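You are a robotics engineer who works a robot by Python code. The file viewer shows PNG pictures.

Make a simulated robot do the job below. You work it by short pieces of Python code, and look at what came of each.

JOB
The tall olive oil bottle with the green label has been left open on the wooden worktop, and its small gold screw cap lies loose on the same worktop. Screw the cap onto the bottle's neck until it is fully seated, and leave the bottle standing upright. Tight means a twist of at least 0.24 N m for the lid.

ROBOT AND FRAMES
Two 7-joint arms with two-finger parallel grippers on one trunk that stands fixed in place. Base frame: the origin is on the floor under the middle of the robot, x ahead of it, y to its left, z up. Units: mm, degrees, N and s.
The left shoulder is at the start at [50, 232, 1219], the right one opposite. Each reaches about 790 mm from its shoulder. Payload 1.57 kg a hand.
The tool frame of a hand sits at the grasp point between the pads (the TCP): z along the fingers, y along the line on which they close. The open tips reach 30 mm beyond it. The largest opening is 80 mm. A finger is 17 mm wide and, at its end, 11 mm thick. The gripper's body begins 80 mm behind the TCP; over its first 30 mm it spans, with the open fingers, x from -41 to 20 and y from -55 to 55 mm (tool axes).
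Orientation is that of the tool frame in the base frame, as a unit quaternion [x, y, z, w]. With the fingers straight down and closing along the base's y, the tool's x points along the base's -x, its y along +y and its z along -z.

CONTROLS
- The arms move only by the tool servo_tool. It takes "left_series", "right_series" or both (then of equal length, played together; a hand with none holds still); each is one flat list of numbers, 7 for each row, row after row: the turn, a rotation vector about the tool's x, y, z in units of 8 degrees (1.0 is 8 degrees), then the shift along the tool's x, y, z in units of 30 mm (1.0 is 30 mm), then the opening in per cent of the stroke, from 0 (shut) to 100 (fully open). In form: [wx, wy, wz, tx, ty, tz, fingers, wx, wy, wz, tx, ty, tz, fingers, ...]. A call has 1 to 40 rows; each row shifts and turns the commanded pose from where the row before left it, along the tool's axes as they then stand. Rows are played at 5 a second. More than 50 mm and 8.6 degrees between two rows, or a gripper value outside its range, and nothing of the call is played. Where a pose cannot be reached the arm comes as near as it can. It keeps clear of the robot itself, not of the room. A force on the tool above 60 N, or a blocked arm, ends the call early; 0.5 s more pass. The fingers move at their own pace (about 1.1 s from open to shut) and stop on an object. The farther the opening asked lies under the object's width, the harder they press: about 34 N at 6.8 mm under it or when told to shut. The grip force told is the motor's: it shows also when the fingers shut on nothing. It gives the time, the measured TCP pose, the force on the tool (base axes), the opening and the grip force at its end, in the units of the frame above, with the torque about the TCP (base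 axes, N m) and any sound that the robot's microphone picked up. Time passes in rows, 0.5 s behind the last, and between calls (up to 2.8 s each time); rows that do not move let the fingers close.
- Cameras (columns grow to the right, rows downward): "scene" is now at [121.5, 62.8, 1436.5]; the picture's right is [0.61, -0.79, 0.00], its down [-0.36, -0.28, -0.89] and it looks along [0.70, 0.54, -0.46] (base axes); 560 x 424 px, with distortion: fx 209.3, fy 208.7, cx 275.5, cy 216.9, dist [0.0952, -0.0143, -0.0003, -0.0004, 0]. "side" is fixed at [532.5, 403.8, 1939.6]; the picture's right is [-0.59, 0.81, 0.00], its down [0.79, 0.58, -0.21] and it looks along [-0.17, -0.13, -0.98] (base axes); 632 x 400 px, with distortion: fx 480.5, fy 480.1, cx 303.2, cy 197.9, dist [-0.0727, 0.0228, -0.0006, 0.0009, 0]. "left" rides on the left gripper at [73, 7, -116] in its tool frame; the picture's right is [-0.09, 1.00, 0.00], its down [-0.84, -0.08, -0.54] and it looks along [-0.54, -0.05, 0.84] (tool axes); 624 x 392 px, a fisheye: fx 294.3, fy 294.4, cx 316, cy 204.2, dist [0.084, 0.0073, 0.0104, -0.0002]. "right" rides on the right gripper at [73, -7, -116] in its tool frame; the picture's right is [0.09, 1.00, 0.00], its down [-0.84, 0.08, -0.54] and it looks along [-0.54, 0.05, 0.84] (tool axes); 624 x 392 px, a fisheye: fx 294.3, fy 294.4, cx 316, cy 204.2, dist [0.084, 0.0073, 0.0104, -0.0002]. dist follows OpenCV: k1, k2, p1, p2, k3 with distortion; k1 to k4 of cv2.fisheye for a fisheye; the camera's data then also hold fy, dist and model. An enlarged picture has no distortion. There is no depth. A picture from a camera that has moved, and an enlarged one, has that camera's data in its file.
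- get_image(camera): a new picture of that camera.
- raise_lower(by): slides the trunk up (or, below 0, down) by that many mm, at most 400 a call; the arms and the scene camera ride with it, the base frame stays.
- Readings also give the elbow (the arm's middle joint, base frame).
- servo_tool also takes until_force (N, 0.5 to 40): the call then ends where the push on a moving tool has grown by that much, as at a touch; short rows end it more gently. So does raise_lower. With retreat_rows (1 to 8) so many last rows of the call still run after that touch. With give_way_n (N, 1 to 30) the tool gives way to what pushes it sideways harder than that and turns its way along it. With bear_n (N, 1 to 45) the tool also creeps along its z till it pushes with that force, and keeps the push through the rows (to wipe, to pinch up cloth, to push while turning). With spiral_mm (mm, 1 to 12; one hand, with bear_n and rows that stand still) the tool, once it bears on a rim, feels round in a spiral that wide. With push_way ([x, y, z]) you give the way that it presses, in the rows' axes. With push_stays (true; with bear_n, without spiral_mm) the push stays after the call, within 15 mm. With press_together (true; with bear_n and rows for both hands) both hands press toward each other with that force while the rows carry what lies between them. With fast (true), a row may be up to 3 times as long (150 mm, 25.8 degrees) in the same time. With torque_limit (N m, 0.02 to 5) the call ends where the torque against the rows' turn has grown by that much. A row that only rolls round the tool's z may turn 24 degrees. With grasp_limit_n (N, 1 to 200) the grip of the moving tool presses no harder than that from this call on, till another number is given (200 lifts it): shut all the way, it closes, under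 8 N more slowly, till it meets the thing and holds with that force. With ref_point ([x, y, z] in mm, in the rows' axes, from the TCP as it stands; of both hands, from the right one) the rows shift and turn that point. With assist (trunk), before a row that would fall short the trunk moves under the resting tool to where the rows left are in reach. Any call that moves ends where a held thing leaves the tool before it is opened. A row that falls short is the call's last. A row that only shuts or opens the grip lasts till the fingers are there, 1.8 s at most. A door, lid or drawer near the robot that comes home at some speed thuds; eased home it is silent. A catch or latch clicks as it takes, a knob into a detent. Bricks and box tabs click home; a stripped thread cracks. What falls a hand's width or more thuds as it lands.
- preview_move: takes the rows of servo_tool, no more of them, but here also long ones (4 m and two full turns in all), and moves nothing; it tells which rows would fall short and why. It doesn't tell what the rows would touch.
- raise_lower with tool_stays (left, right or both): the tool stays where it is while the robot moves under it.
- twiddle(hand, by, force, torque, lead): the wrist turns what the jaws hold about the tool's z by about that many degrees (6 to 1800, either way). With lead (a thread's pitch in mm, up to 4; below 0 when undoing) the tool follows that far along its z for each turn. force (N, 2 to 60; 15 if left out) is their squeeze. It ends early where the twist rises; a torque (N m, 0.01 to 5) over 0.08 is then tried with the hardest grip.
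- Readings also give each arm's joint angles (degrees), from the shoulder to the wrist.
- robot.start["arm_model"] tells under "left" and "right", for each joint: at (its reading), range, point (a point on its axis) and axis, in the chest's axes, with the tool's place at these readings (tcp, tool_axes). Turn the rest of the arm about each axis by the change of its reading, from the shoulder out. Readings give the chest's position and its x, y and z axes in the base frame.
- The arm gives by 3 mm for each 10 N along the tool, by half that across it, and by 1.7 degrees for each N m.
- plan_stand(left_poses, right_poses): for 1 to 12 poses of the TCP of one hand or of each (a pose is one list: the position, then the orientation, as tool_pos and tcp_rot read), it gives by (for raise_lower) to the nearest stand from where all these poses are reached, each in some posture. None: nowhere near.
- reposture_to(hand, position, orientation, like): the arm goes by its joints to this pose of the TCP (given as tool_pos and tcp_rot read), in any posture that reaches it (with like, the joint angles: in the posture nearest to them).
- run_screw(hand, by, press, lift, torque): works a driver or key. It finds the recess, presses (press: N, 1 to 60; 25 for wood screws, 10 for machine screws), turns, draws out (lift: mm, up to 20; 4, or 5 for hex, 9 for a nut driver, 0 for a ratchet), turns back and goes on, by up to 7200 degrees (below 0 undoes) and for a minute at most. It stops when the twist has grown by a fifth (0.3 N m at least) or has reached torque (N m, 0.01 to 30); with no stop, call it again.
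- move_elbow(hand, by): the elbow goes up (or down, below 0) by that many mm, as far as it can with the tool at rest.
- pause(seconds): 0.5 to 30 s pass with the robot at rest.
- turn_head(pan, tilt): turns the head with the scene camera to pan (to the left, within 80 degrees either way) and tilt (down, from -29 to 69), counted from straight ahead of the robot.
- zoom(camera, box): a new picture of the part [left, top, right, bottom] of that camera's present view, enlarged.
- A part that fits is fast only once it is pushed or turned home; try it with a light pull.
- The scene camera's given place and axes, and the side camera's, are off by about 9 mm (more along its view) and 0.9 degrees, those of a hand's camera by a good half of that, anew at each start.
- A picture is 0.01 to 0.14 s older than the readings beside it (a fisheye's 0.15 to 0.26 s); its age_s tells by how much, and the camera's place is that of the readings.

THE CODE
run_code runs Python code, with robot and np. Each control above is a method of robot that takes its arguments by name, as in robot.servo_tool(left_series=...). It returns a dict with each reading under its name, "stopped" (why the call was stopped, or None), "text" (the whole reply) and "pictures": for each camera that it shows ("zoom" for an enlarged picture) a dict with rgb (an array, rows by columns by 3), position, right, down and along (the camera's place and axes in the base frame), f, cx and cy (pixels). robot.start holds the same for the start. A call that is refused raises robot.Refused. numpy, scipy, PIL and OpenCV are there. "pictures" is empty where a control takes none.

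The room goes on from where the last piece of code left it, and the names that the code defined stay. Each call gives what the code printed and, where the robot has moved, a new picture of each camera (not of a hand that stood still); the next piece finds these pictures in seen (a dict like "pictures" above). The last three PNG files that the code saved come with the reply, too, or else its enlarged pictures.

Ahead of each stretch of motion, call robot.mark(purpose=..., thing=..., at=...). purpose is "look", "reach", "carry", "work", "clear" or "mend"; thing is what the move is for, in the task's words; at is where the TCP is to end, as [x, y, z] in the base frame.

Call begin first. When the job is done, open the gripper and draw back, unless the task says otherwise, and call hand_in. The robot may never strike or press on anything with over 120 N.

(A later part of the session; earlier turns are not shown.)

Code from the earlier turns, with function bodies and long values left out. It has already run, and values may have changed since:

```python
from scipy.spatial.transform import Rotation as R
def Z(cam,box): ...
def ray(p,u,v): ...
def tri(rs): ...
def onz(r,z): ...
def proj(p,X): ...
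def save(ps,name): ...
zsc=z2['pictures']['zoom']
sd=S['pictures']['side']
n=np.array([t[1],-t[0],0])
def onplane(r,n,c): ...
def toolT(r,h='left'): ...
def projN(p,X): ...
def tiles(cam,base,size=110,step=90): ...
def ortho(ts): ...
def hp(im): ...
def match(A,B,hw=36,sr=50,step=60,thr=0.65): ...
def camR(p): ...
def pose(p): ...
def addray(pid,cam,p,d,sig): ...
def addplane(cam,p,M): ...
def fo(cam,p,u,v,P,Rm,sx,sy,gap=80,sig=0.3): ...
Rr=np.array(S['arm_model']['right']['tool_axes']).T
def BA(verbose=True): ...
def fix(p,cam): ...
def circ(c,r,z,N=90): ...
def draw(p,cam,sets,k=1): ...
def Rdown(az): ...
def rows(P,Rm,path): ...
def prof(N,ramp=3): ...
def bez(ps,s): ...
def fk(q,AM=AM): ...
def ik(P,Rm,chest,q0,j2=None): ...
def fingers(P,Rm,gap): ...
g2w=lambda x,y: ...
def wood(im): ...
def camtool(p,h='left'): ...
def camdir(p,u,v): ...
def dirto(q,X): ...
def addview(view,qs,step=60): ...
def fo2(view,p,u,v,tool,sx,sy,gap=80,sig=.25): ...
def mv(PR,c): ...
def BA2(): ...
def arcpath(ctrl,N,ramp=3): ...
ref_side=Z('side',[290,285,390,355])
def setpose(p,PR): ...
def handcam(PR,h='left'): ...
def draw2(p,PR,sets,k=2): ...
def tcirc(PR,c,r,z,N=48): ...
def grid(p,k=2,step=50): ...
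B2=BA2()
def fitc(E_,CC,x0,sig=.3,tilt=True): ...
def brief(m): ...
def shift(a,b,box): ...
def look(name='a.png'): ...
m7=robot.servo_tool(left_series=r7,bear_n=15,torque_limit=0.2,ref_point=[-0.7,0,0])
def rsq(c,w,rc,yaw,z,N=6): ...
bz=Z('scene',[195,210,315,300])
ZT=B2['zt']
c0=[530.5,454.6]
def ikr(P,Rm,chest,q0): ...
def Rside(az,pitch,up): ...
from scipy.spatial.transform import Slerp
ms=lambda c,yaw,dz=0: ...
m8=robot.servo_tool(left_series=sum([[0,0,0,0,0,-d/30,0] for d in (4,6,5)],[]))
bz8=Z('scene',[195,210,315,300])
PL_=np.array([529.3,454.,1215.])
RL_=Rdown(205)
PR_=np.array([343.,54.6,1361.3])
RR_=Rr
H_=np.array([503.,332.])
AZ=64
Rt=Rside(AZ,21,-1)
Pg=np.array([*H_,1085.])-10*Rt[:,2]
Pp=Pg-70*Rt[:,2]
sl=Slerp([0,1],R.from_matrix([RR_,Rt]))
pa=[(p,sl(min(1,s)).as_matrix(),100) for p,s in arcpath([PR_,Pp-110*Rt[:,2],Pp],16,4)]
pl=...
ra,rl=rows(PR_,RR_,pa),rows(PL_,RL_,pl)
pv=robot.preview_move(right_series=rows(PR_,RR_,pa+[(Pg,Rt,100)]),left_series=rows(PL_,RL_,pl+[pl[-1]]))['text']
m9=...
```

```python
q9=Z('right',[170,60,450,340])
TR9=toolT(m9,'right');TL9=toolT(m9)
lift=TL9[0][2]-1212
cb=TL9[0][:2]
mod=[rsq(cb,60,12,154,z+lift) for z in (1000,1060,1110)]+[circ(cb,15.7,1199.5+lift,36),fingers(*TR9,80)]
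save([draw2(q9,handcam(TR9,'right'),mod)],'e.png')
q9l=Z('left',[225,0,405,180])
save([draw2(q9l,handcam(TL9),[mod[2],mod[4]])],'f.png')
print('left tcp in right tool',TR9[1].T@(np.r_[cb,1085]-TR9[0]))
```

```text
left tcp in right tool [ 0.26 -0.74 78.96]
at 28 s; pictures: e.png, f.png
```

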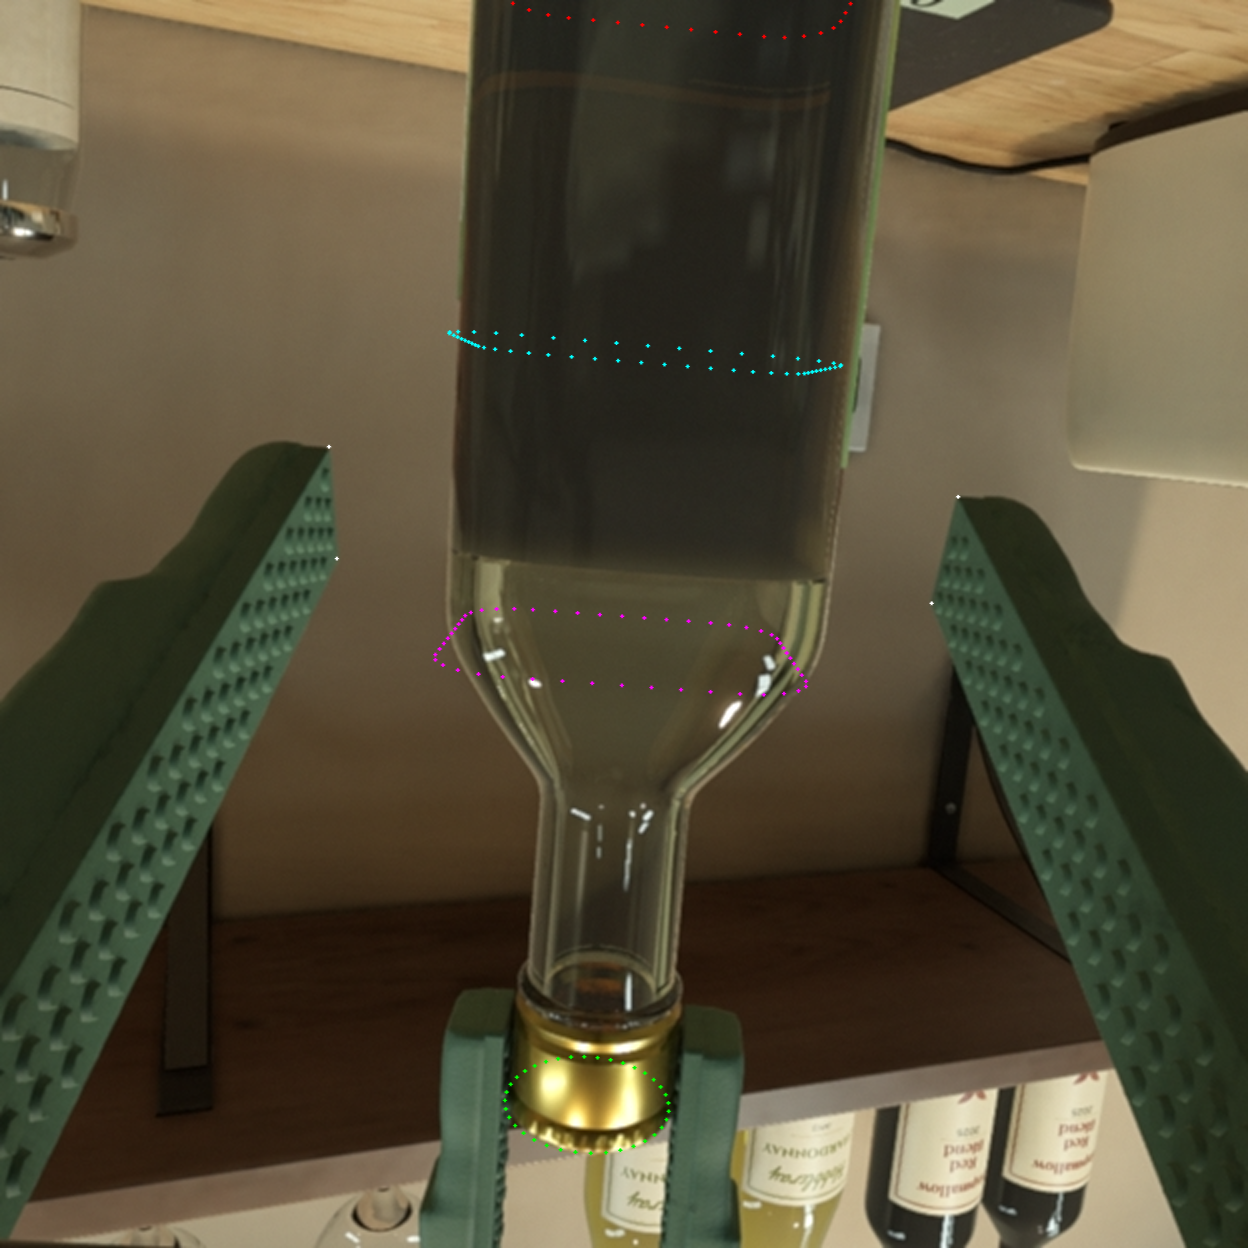

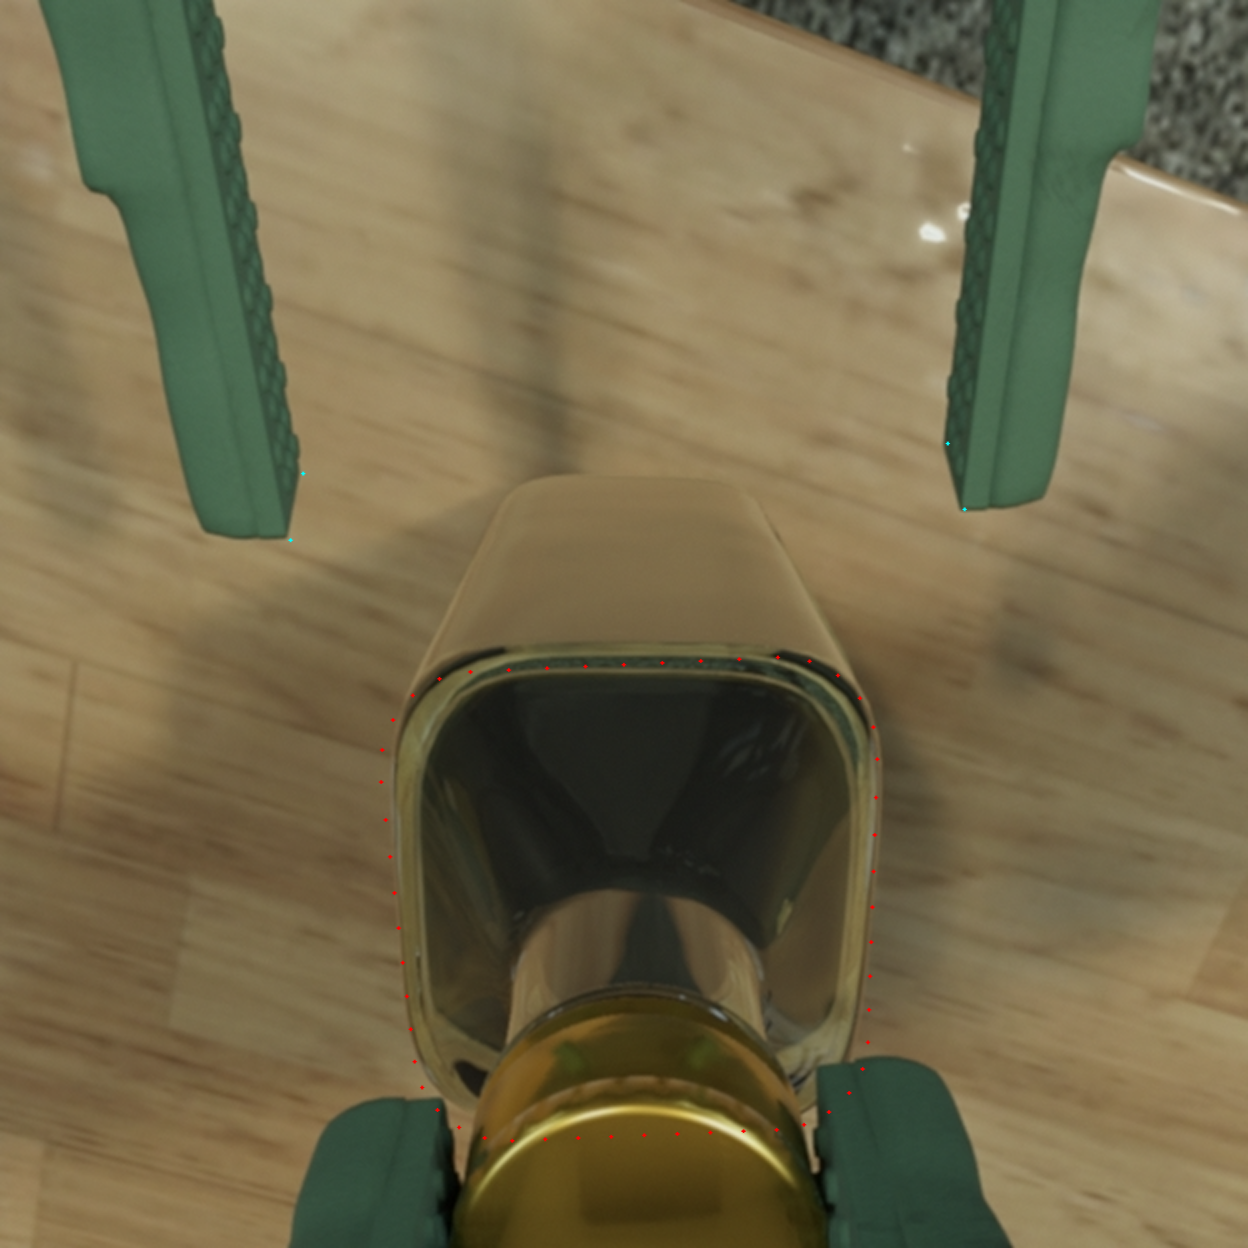

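```python
Rt2=Rside(62,21,-1);axis=Pp+Rt@np.array([0,0.3,79.]);Pg2=axis-9*Rt2[:,2]
pa=[(Pp+(Pg2-Pp)*s,Rside(64-2*s,21,-1),100) for s in prof(6,2)]+[(Pg2,Rt2,88),(Pg2,Rt2,0)]
ra=rows(Pp,Rt,pa)
pv=robot.preview_move(right_series=ra)['text'];print(pv)
if pv.startswith('every'):
    robot.mark(purpose='reach',thing='olive oil bottle',at=[float(v) for v in Pg2])
    m10=robot.servo_tool(right_series=ra)
    print(m10['text'])
    a=Z('scene',[250,215,330,305]);b=Z('right',[220,240,400,390]);c=Z('left',[225,40,405,220]);L10=(a,b,c);save(L10,'a.png')
```

```text
every row is in reach
time_s: 31.4
left_tool_pos: [504.8, 332.4, 1230.3]
left_tcp_rot: [-0.551, 0.834, 0.0, 0.0]
left_force: [0.6, 0.3, -7.0]
left_mean force: [0.37, 0.19, -7.51]
left_moment: [-0.02, -0.01, -0.02]
left_finger_gap: 31.4
left_grip_force: 34.3
left_joint angles: [-45.9, 140.5, 46.5, 71.2, -55.7, 90.5, -94.2]
left_elbow: [229.7, 408.5, 1424.6]
right_tool_pos: [499.8, 321.6, 1088.4]
right_tcp_rot: [-0.424, 0.707, 0.289, 0.486]
right_force: [-0.4, 0.0, -0.1]
right_mean force: [-0.29, -0.3, 0.35]
right_moment: [0.06, -0.03, 0.01]
right_finger_gap: 61.6
right_grip_force: 33.6
right_joint angles: [81.7, -19.8, -103.5, 54.6, -147.3, 15.2, -119.1]
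right_elbow: [315.4, -113.5, 1229.7]
right joints allow a turn about the tool's z of: [90.0, -90.0]
trunk travel left (down, up): [-440.0, 3.0]
chest position: [0.3, 0.4, 1271.8]
chest axes: [[1.0, 0.0, -0.0006], [0.0, 1.0, -0.0004], [0.0006, 0.0004, 1.0]]
head pan, tilt: [37.6, 27.2]
at 31 s; pictures: scene, right, side, a.png
```

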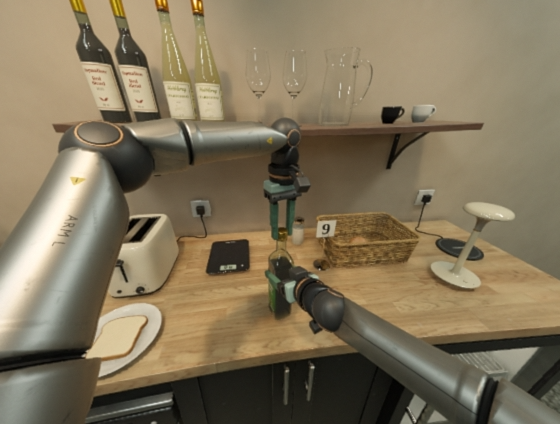

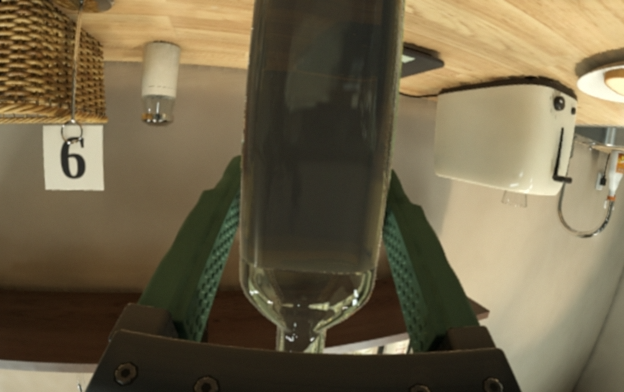

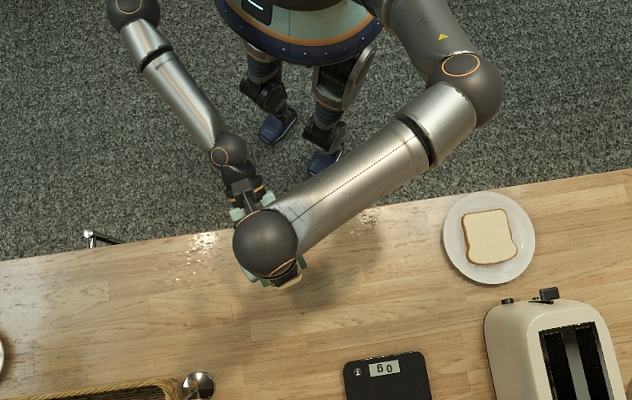

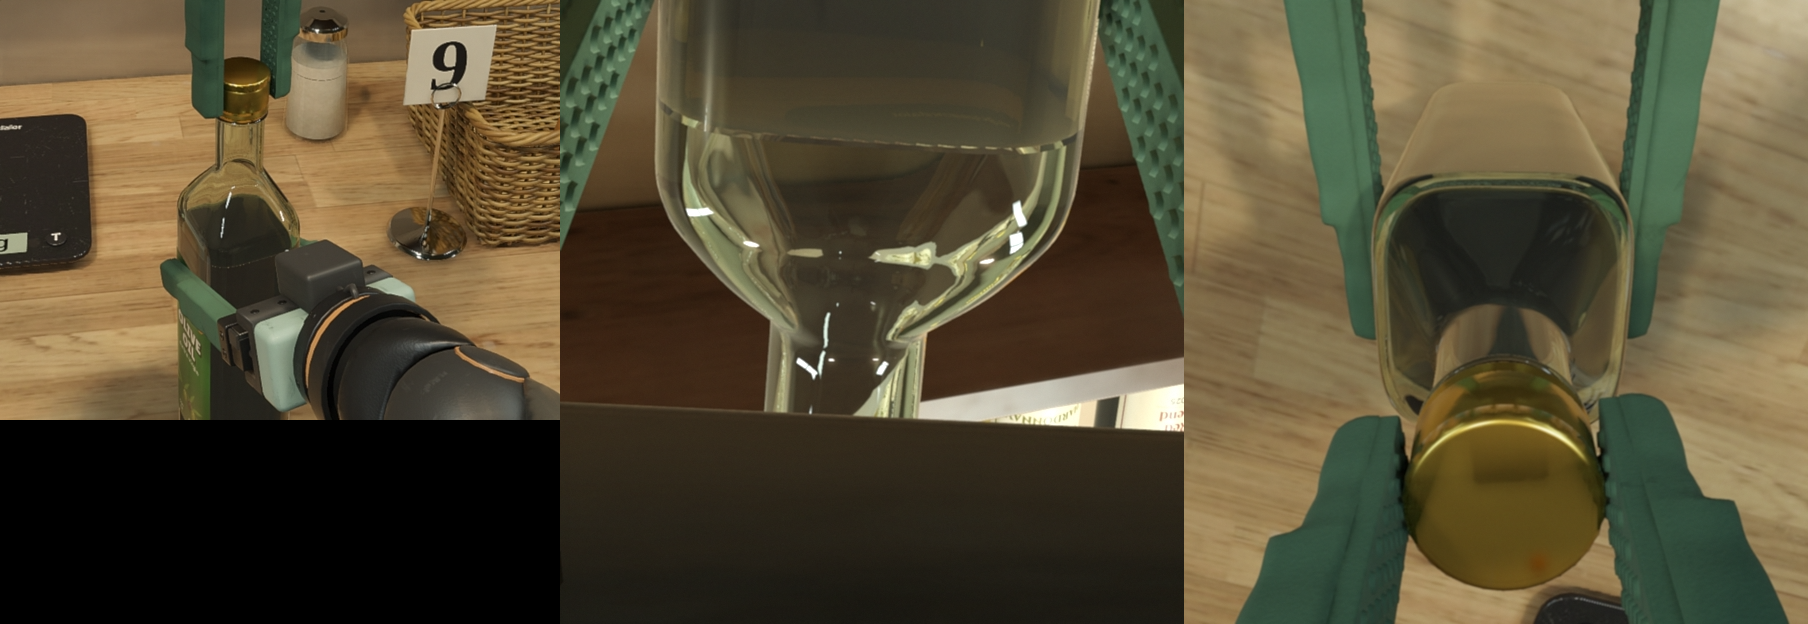

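```python
robot.mark(purpose='work',thing='gold screw cap',at=[504.8,332.4,1230.])
r11=sum([[0,0,3/8,0,0,0.03/30,0] for _ in range(25)],[])
m11=robot.servo_tool(left_series=r11,torque_limit=0.35,ref_point=[-0.6,0,0])
print(m11['text'])
M=toolT(m11)[1];print('az',np.degrees(np.arctan2(M[1,0],M[0,0]))%360)
a=Z('scene',[264,218,300,245]);c=Z('left',[225,40,405,220]);L11=(a,c);save(L11,'a.png')
```

```text
time_s: 32.6
left_tool_pos: [505.7, 331.9, 1231.7]
left_tcp_rot: [-0.511, 0.86, -0.001, -0.001]
left_force: [-0.2, 1.1, -7.1]
left_moment: [0.0, -0.04, -0.07]
left_finger_gap: 31.4
left_grip_force: 33.8
left_joint angles: [-46.1, 140.4, 47.1, 71.0, -56.0, 90.9, -99.6]
left_elbow: [231.9, 409.2, 1424.5]
right_tool_pos: [500.1, 322.8, 1088.8]
right_tcp_rot: [-0.421, 0.708, 0.288, 0.488]
right_force: [0.2, 0.3, 0.3]
right_moment: [-0.05, 0.02, 0.11]
right_finger_gap: 61.6
right_grip_force: 34.2
right_joint angles: [81.4, -19.8, -102.8, 54.9, -148.2, 16.0, -118.9]
right_elbow: [314.5, -115.1, 1226.5]
left joints allow a turn about the tool's z of: [70.0, -270.0]
trunk travel left (down, up): [-440.0, 2.0]
chest position: [0.4, 0.4, 1271.8]
chest axes: [[1.0, 0.0, -0.0007], [0.0, 1.0, -0.0004], [0.0007, 0.0004, 1.0]]
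head pan, tilt: [37.6, 27.2]
stopped in row 3 (left hand): the torque grew by the amount asked; the commanded pose is now the measured one
az 241.4363265742499
at 33 s; pictures: scene, left, side, a.png
```

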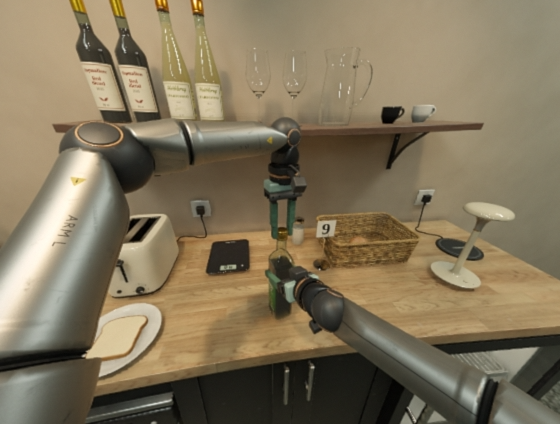

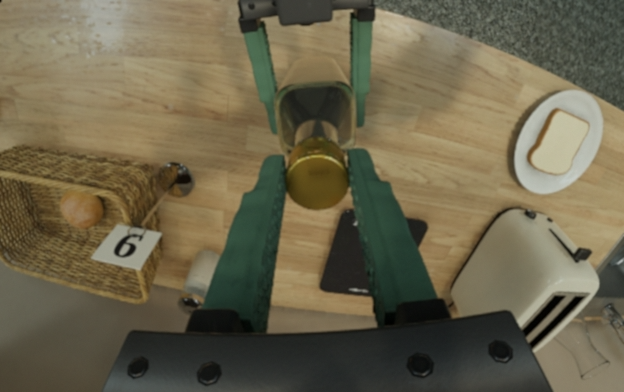

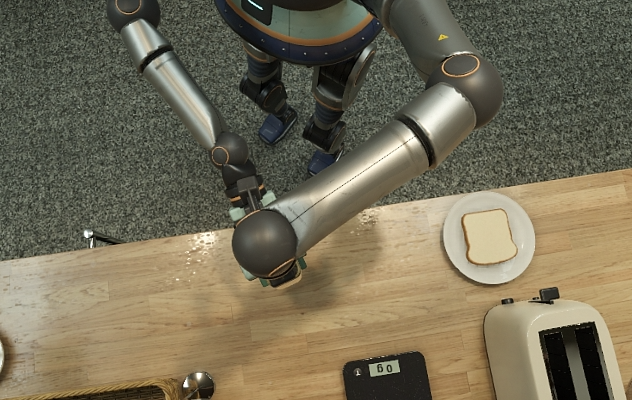

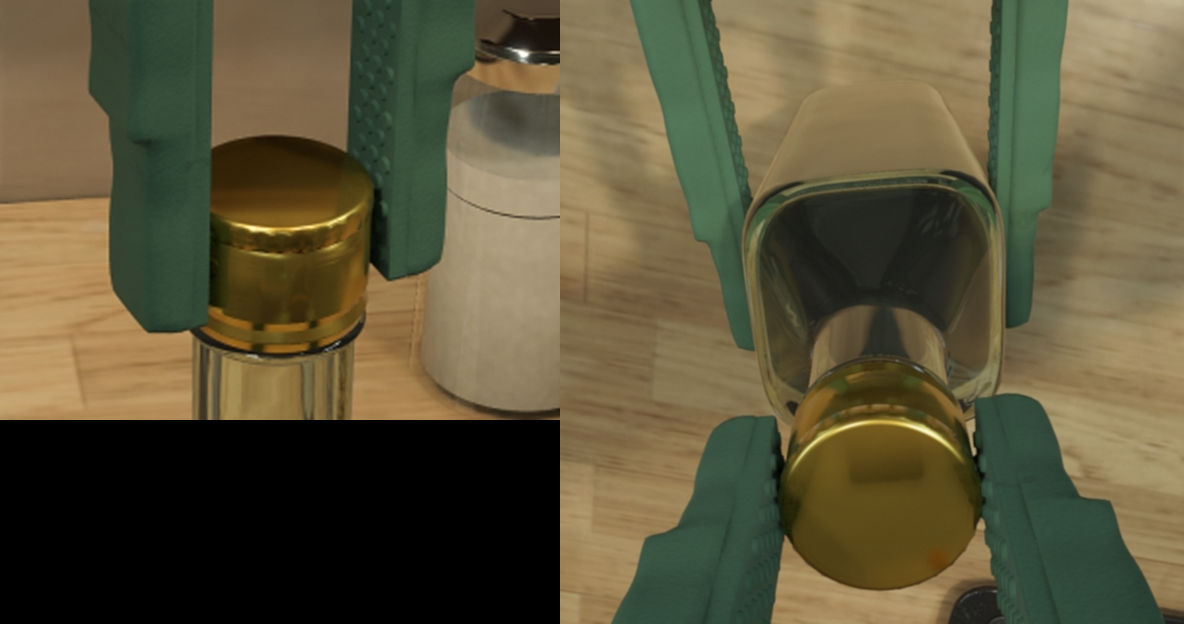

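```python
k11=Z('left',[270,125,366,221])
r12=sum([[0,0,0.5/8,0,0,0,0] for _ in range(4)]+[[0]*7]*2,[])
m12=robot.servo_tool(left_series=r12,torque_limit=0.6)
print(m12['text'])
M=toolT(m12)[1];print('az',np.degrees(np.arctan2(M[1,0],M[0,0]))%360)
k12=Z('left',[270,125,366,221]);save([k11,k12],'a.png')
```

```text
time_s: 34.9
left_tool_pos: [505.6, 331.7, 1231.6]
left_tcp_rot: [-0.501, 0.866, 0.001, 0.002]
left_force: [2.5, 1.4, -6.8]
left_mean force: [1.01, 0.71, -8.32]
left_moment: [0.06, -0.02, 0.33]
left_finger_gap: 31.4
left_grip_force: 34.0
left_joint angles: [-46.0, 140.3, 47.1, 71.5, -56.3, 90.6, -100.5]
left_elbow: [225.8, 409.9, 1426.9]
right_tool_pos: [499.9, 323.2, 1088.5]
right_tcp_rot: [-0.417, 0.708, 0.284, 0.494]
right_force: [-1.5, -0.8, 0.8]
right_mean force: [-1.11, -0.89, 0.4]
right_moment: [0.13, -0.21, -0.33]
right_finger_gap: 61.6
right_grip_force: 33.9
right_joint angles: [80.3, -19.8, -101.5, 54.9, -150.6, 17.1, -118.5]
right_elbow: [316.1, -115.7, 1221.6]
left joints allow a turn about the tool's z of: [70.0, -270.0]
trunk travel left (down, up): [-440.0, 2.0]
chest position: [0.3, 0.4, 1271.8]
chest axes: [[1.0, 0.0, -0.0006], [0.0, 1.0, -0.0004], [0.0006, 0.0004, 1.0]]
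head pan, tilt: [37.6, 27.2]
az 240.10068132961655
at 35 s; pictures: scene, side, a.png
```

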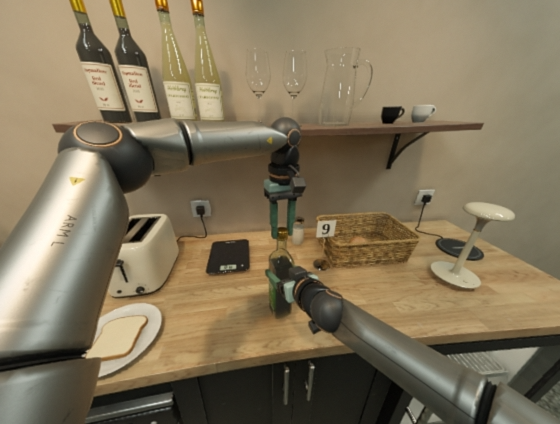

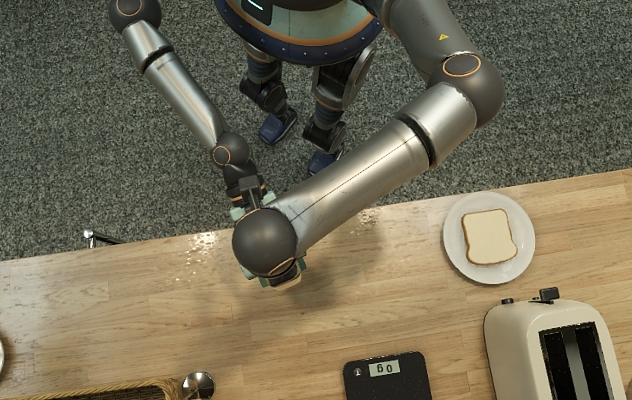

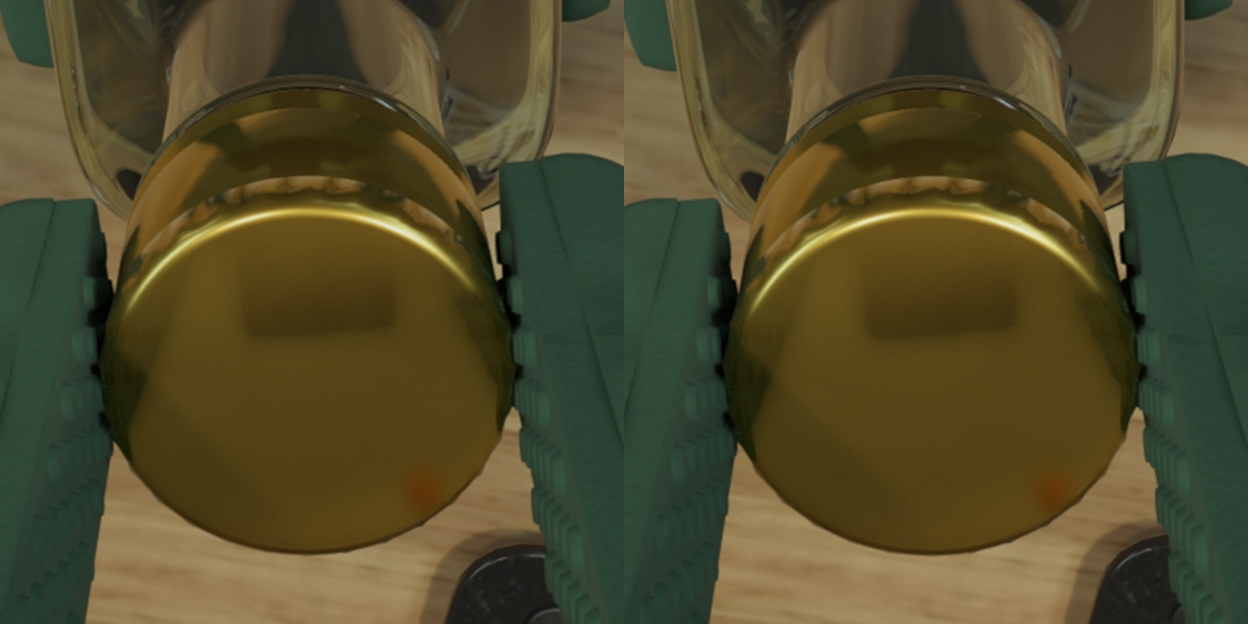

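```python
PL_=np.array([505.3,331.6,1231.6]);RL_=Rdown(239.5);home=np.array([530.5,454.,1221.])
N=14
sl_=[0,0,0]+list(prof(11,4))
pl=[(PL_+(home-PL_)*np.array([s,s,s*s]),Rdown(239.5+21.5*s),0) for s in sl_]
sr=[0]+list(prof(8,3))+[1]*5
pa=[(Pg2-130*s*Rt2[:,2],Rt2,100) for s in sr]
ra,rl=rows(Pg2,Rt2,pa),rows(PL_,RL_,pl)
pv=robot.preview_move(right_series=ra,left_series=rl)['text'];print(pv)
if pv.startswith('every'):
    robot.mark(purpose='carry',thing='olive oil bottle',at=[530.5,454.,1212.])
    m13=robot.servo_tool(left_series=rl,right_series=ra)
    print(m13['text'])
    b13=Z('scene',[195,205,325,303]);save([b13],'a.png')
```

```text
every row is in reach
time_s: 38.3
left_tool_pos: [528.3, 454.5, 1217.3]
left_tcp_rot: [-0.65, 0.76, 0.0, -0.001]
left_force: [0.0, -0.4, -7.5]
left_moment: [-0.05, 0.02, 0.0]
left_finger_gap: 31.4
left_grip_force: 33.8
left_joint angles: [-53.7, 139.9, 41.6, 45.2, -55.3, 94.0, -104.3]
left_elbow: [247.3, 412.2, 1394.6]
right_tool_pos: [441.6, 217.1, 1133.9]
right_tcp_rot: [-0.42, 0.709, 0.286, 0.488]
right_force: [0.2, 0.8, 0.1]
right_moment: [0.02, -0.01, 0.01]
right_finger_gap: 79.9
right_grip_force: 0.1
right_joint angles: [83.4, 5.4, -95.2, 98.2, -157.0, 35.3, -113.2]
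right_elbow: [344.0, -240.4, 1237.1]
left joints allow a turn about the tool's z of: [70.0, -280.0]
right joints allow a turn about the tool's z of: [120.0, -80.0]
trunk travel left (down, up): [-440.0, 2.0]
chest position: [0.4, 0.6, 1271.8]
chest axes: [[1.0, 0.0, -0.0007], [0.0, 1.0, -0.0006], [0.0007, 0.0006, 1.0]]
head pan, tilt: [37.6, 27.2]
at 38 s; pictures: scene, right, left, side, a.png
```

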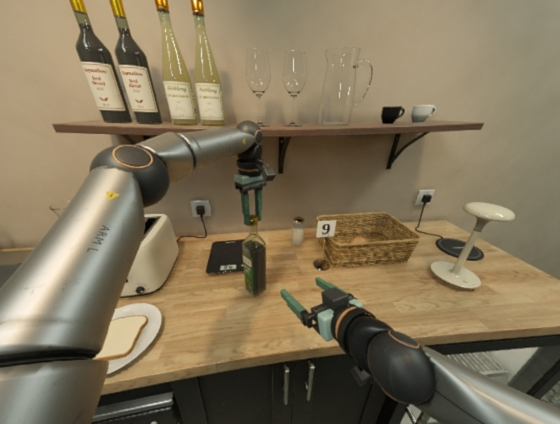

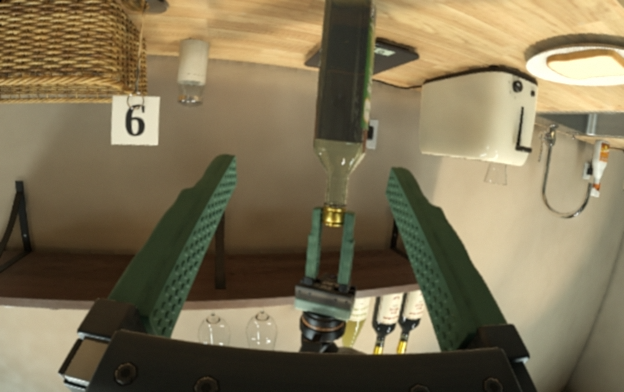

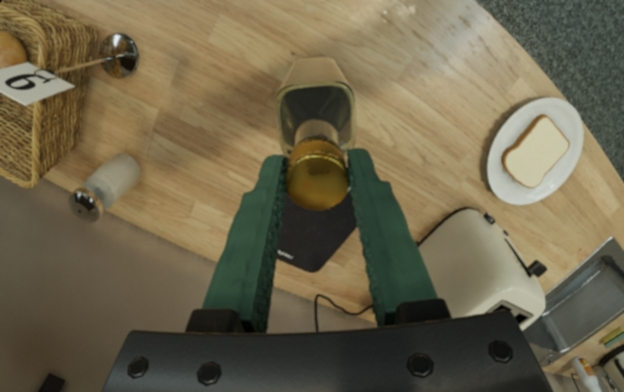

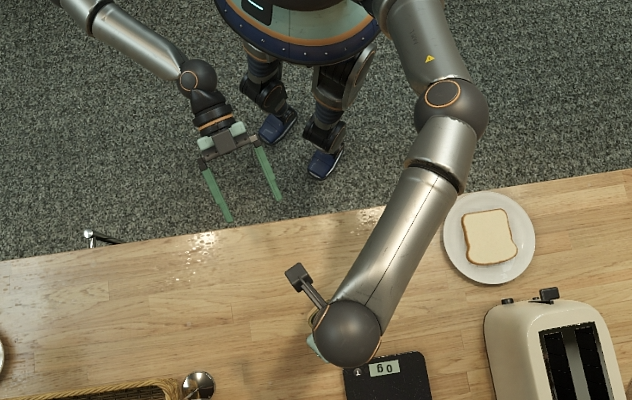

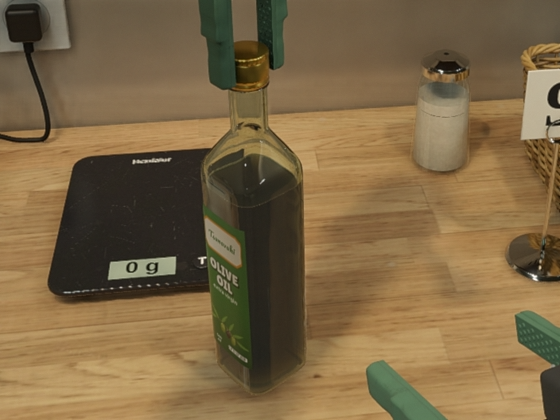

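```python
robot.mark(purpose='carry',thing='olive oil bottle',at=[529.,454.5,1212.])
m14=robot.servo_tool(left_series=sum([[0,0,0,0,0,d/30,0] for d in (2,2,1.5,1.5,1.5,1.5,1.5,1.5,1.5,1.5)],[]),until_force=7.5)
brief(m14)
b14=Z('scene',[195,205,325,303]);b14r=Z('right',[230,0,460,240]);save([b14,b14r],'a.png')
```

```text
stopped in row 8 (left hand): the force on the tool changed by as much as was asked; the commanded pose now lies on the row's line, as far along as the tool got {'time_s': 40.5, 'left_tool_pos': [529.4, 453.4, 1212.3], 'left_tcp_rot': [-0.65, 0.76, 0.0, 0.001], 'left_force': [-1.7, -0.4, -5.2], 'left_moment': [0.06, 0.04, 0.01], 'left_finger_gap': 31.4, 'left_grip_force': 33.6, 'left_joint angles': [-53.8, 139.5, 41.2, 46.7, -55.3, 92.9, -103.6], 'left_elbow': [248.4, 411.5, 1393.4], "left joints allow a turn about the tool's z of": [70.0, -280.0]}
["stopped in row 8 (left hand): the force on the tool changed by as much as was asked; the commanded pose now lies on the row's line, as far along as the tool got"]
at 40 s; pictures: scene, left, side, a.png
```

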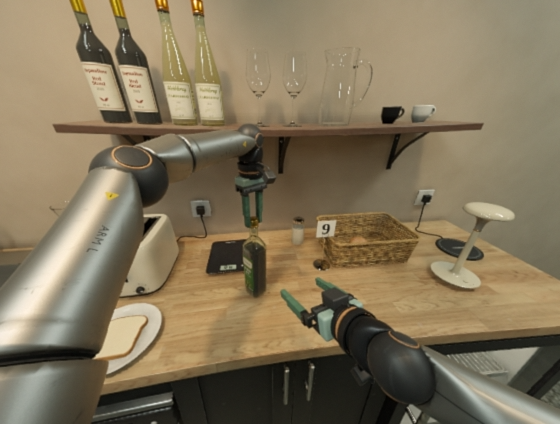

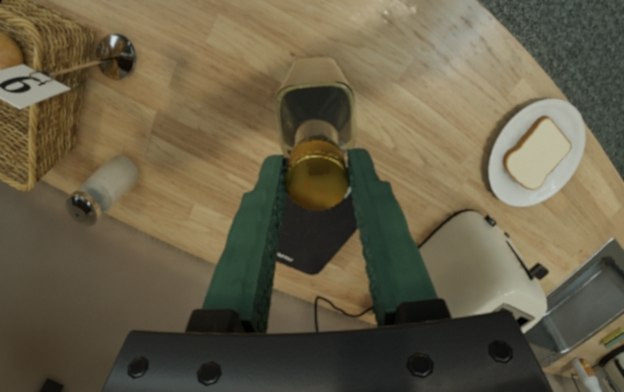

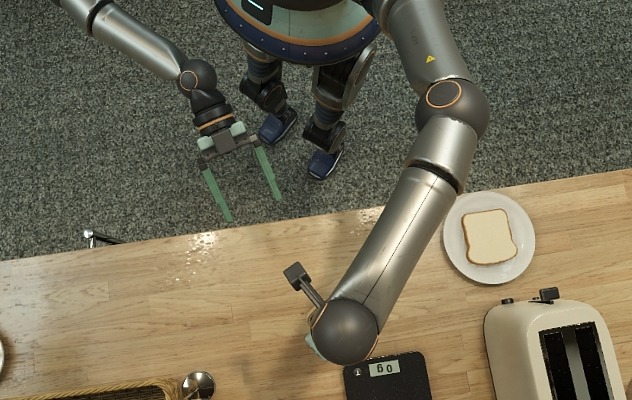

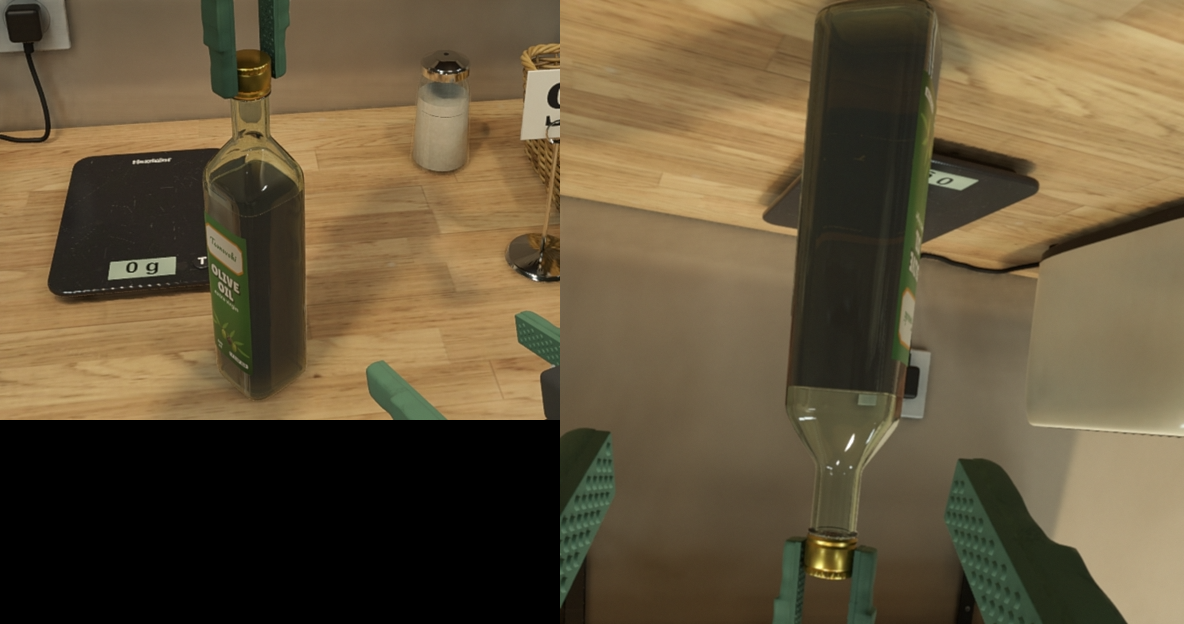

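```python
PL_=np.array([529.4,453.4,1212.3]);RL_=Rdown(261);p1=PL_-[0,0,1.];end=np.array([440,395,1295.])
pl=[(p1,RL_,0),(p1,RL_,80)]+[(p,RL_,100) for p,s in arcpath([p1,[529,448,1255],[505,422,1280],end],9,3)]
for p,_,_ in pl: print(p)
rl=rows(PL_,RL_,pl)
pv=robot.preview_move(left_series=rl)['text'];print(pv)
if pv.startswith('every'):
    robot.mark(purpose='clear',thing='olive oil bottle',at=[float(v) for v in end])
    m15=robot.servo_tool(left_series=rl)
    print(m15['text'])
    b15=Z('scene',[195,205,325,303]);b15r=Z('right',[308,180,362,234]);b15s=Z('side',[290,285,390,355])
    save([b15,b15r],'a.png');save([ref_side,b15s],'b.png')
```

```text
[ 529.4  453.4 1211.3]
[ 529.4  453.4 1211.3]
[ 529.18  452.5  1217.37]
[ 527.67  449.79 1229.24]
[ 522.27  443.58 1245.66]
[ 509.45  432.69 1263.41]
[ 492.13  421.03 1276.26]
[ 472.28  409.92 1285.48]
[ 456.42  402.18 1290.74]
[ 445.52  397.33 1293.68]
[ 440.  395. 1295.]
every row is in reach
time_s: 43.8
left_tool_pos: [439.3, 395.2, 1295.4]
left_tcp_rot: [-0.65, 0.76, 0.0, 0.001]
left_force: [0.2, 0.1, 0.5]
left_moment: [-0.01, 0.04, -0.02]
left_finger_gap: 80.2
left_grip_force: 0.0
left_joint angles: [-29.0, 132.3, 38.5, 75.6, -55.1, 99.7, -85.9]
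left_elbow: [166.9, 439.3, 1445.8]
right_tool_pos: [441.1, 216.6, 1134.3]
right_tcp_rot: [-0.421, 0.709, 0.286, 0.488]
right_force: [0.1, -0.2, -0.1]
right_moment: [-0.02, 0.0, -0.02]
right_finger_gap: 79.9
right_grip_force: 0.1
right_joint angles: [83.4, 5.4, -95.2, 98.2, -157.0, 35.3, -113.2]
right_elbow: [344.0, -240.4, 1237.1]
left joints allow a turn about the tool's z of: [90.0, -270.0]
trunk travel left (down, up): [-440.0, 2.0]
chest position: [-0.9, -0.9, 1271.7]
chest axes: [[1.0, 0.0, 0.0], [0.0, 1.0, 0.0], [0.0, 0.0, 1.0]]
head pan, tilt: [37.6, 27.2]
at 44 s; pictures: scene, left, side, a.png, b.png
```

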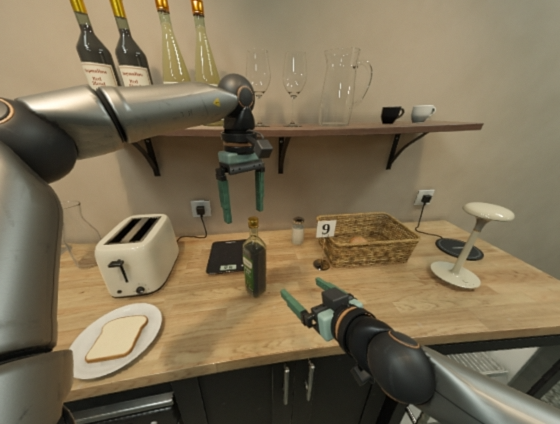

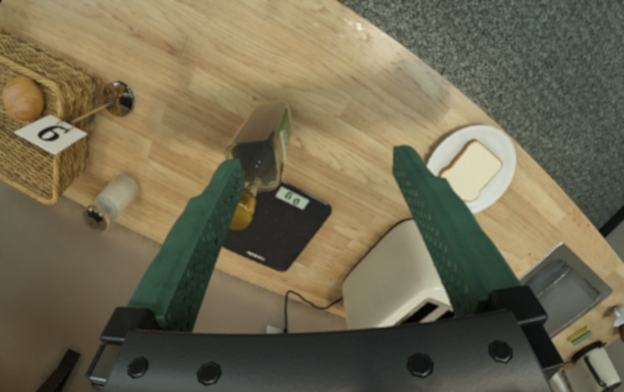

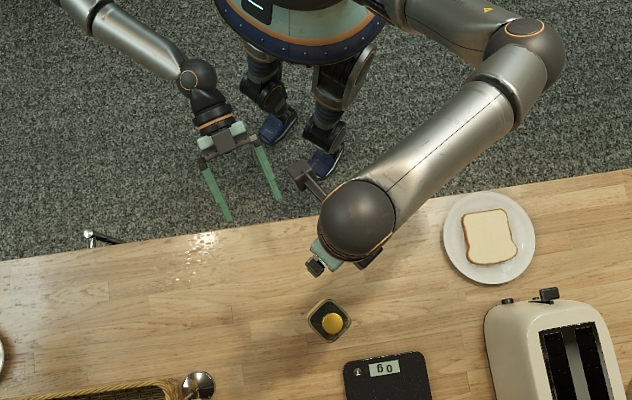

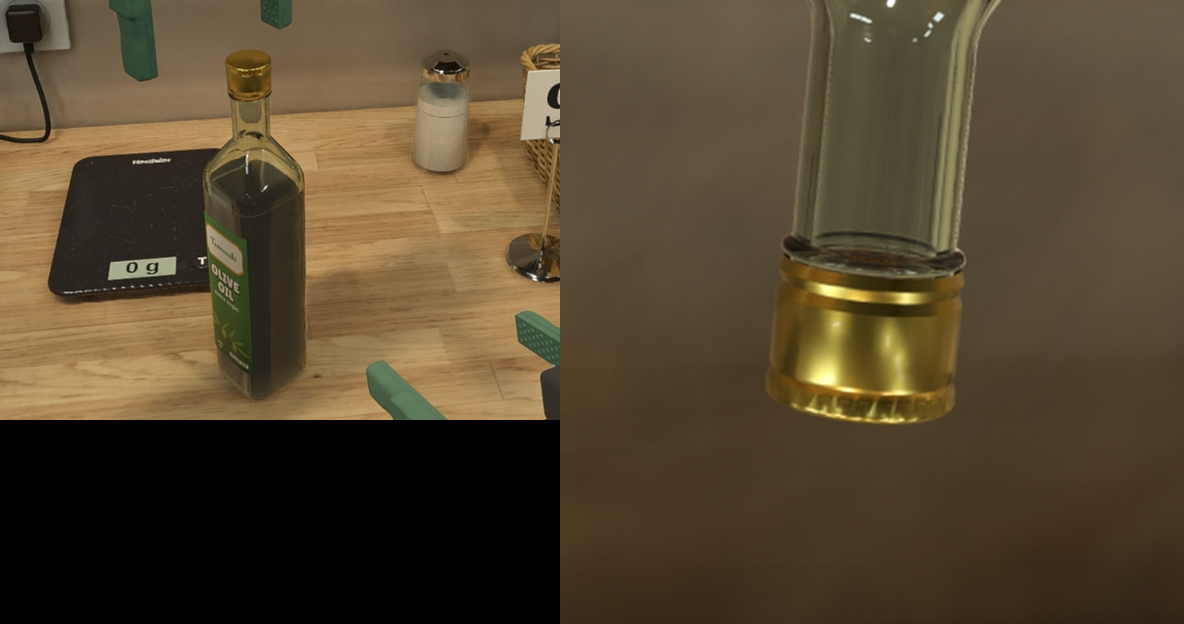

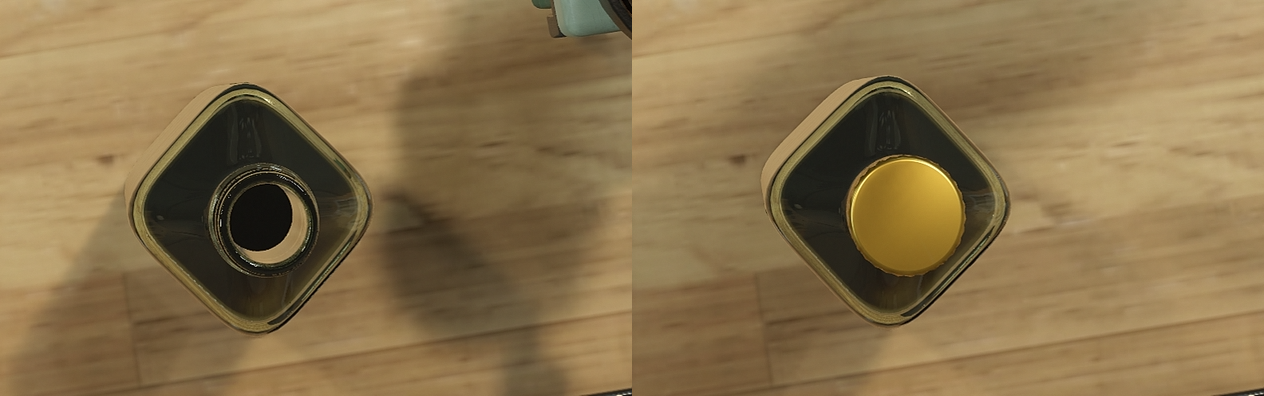

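Request:
hand_in()

```text
Handed in.
```

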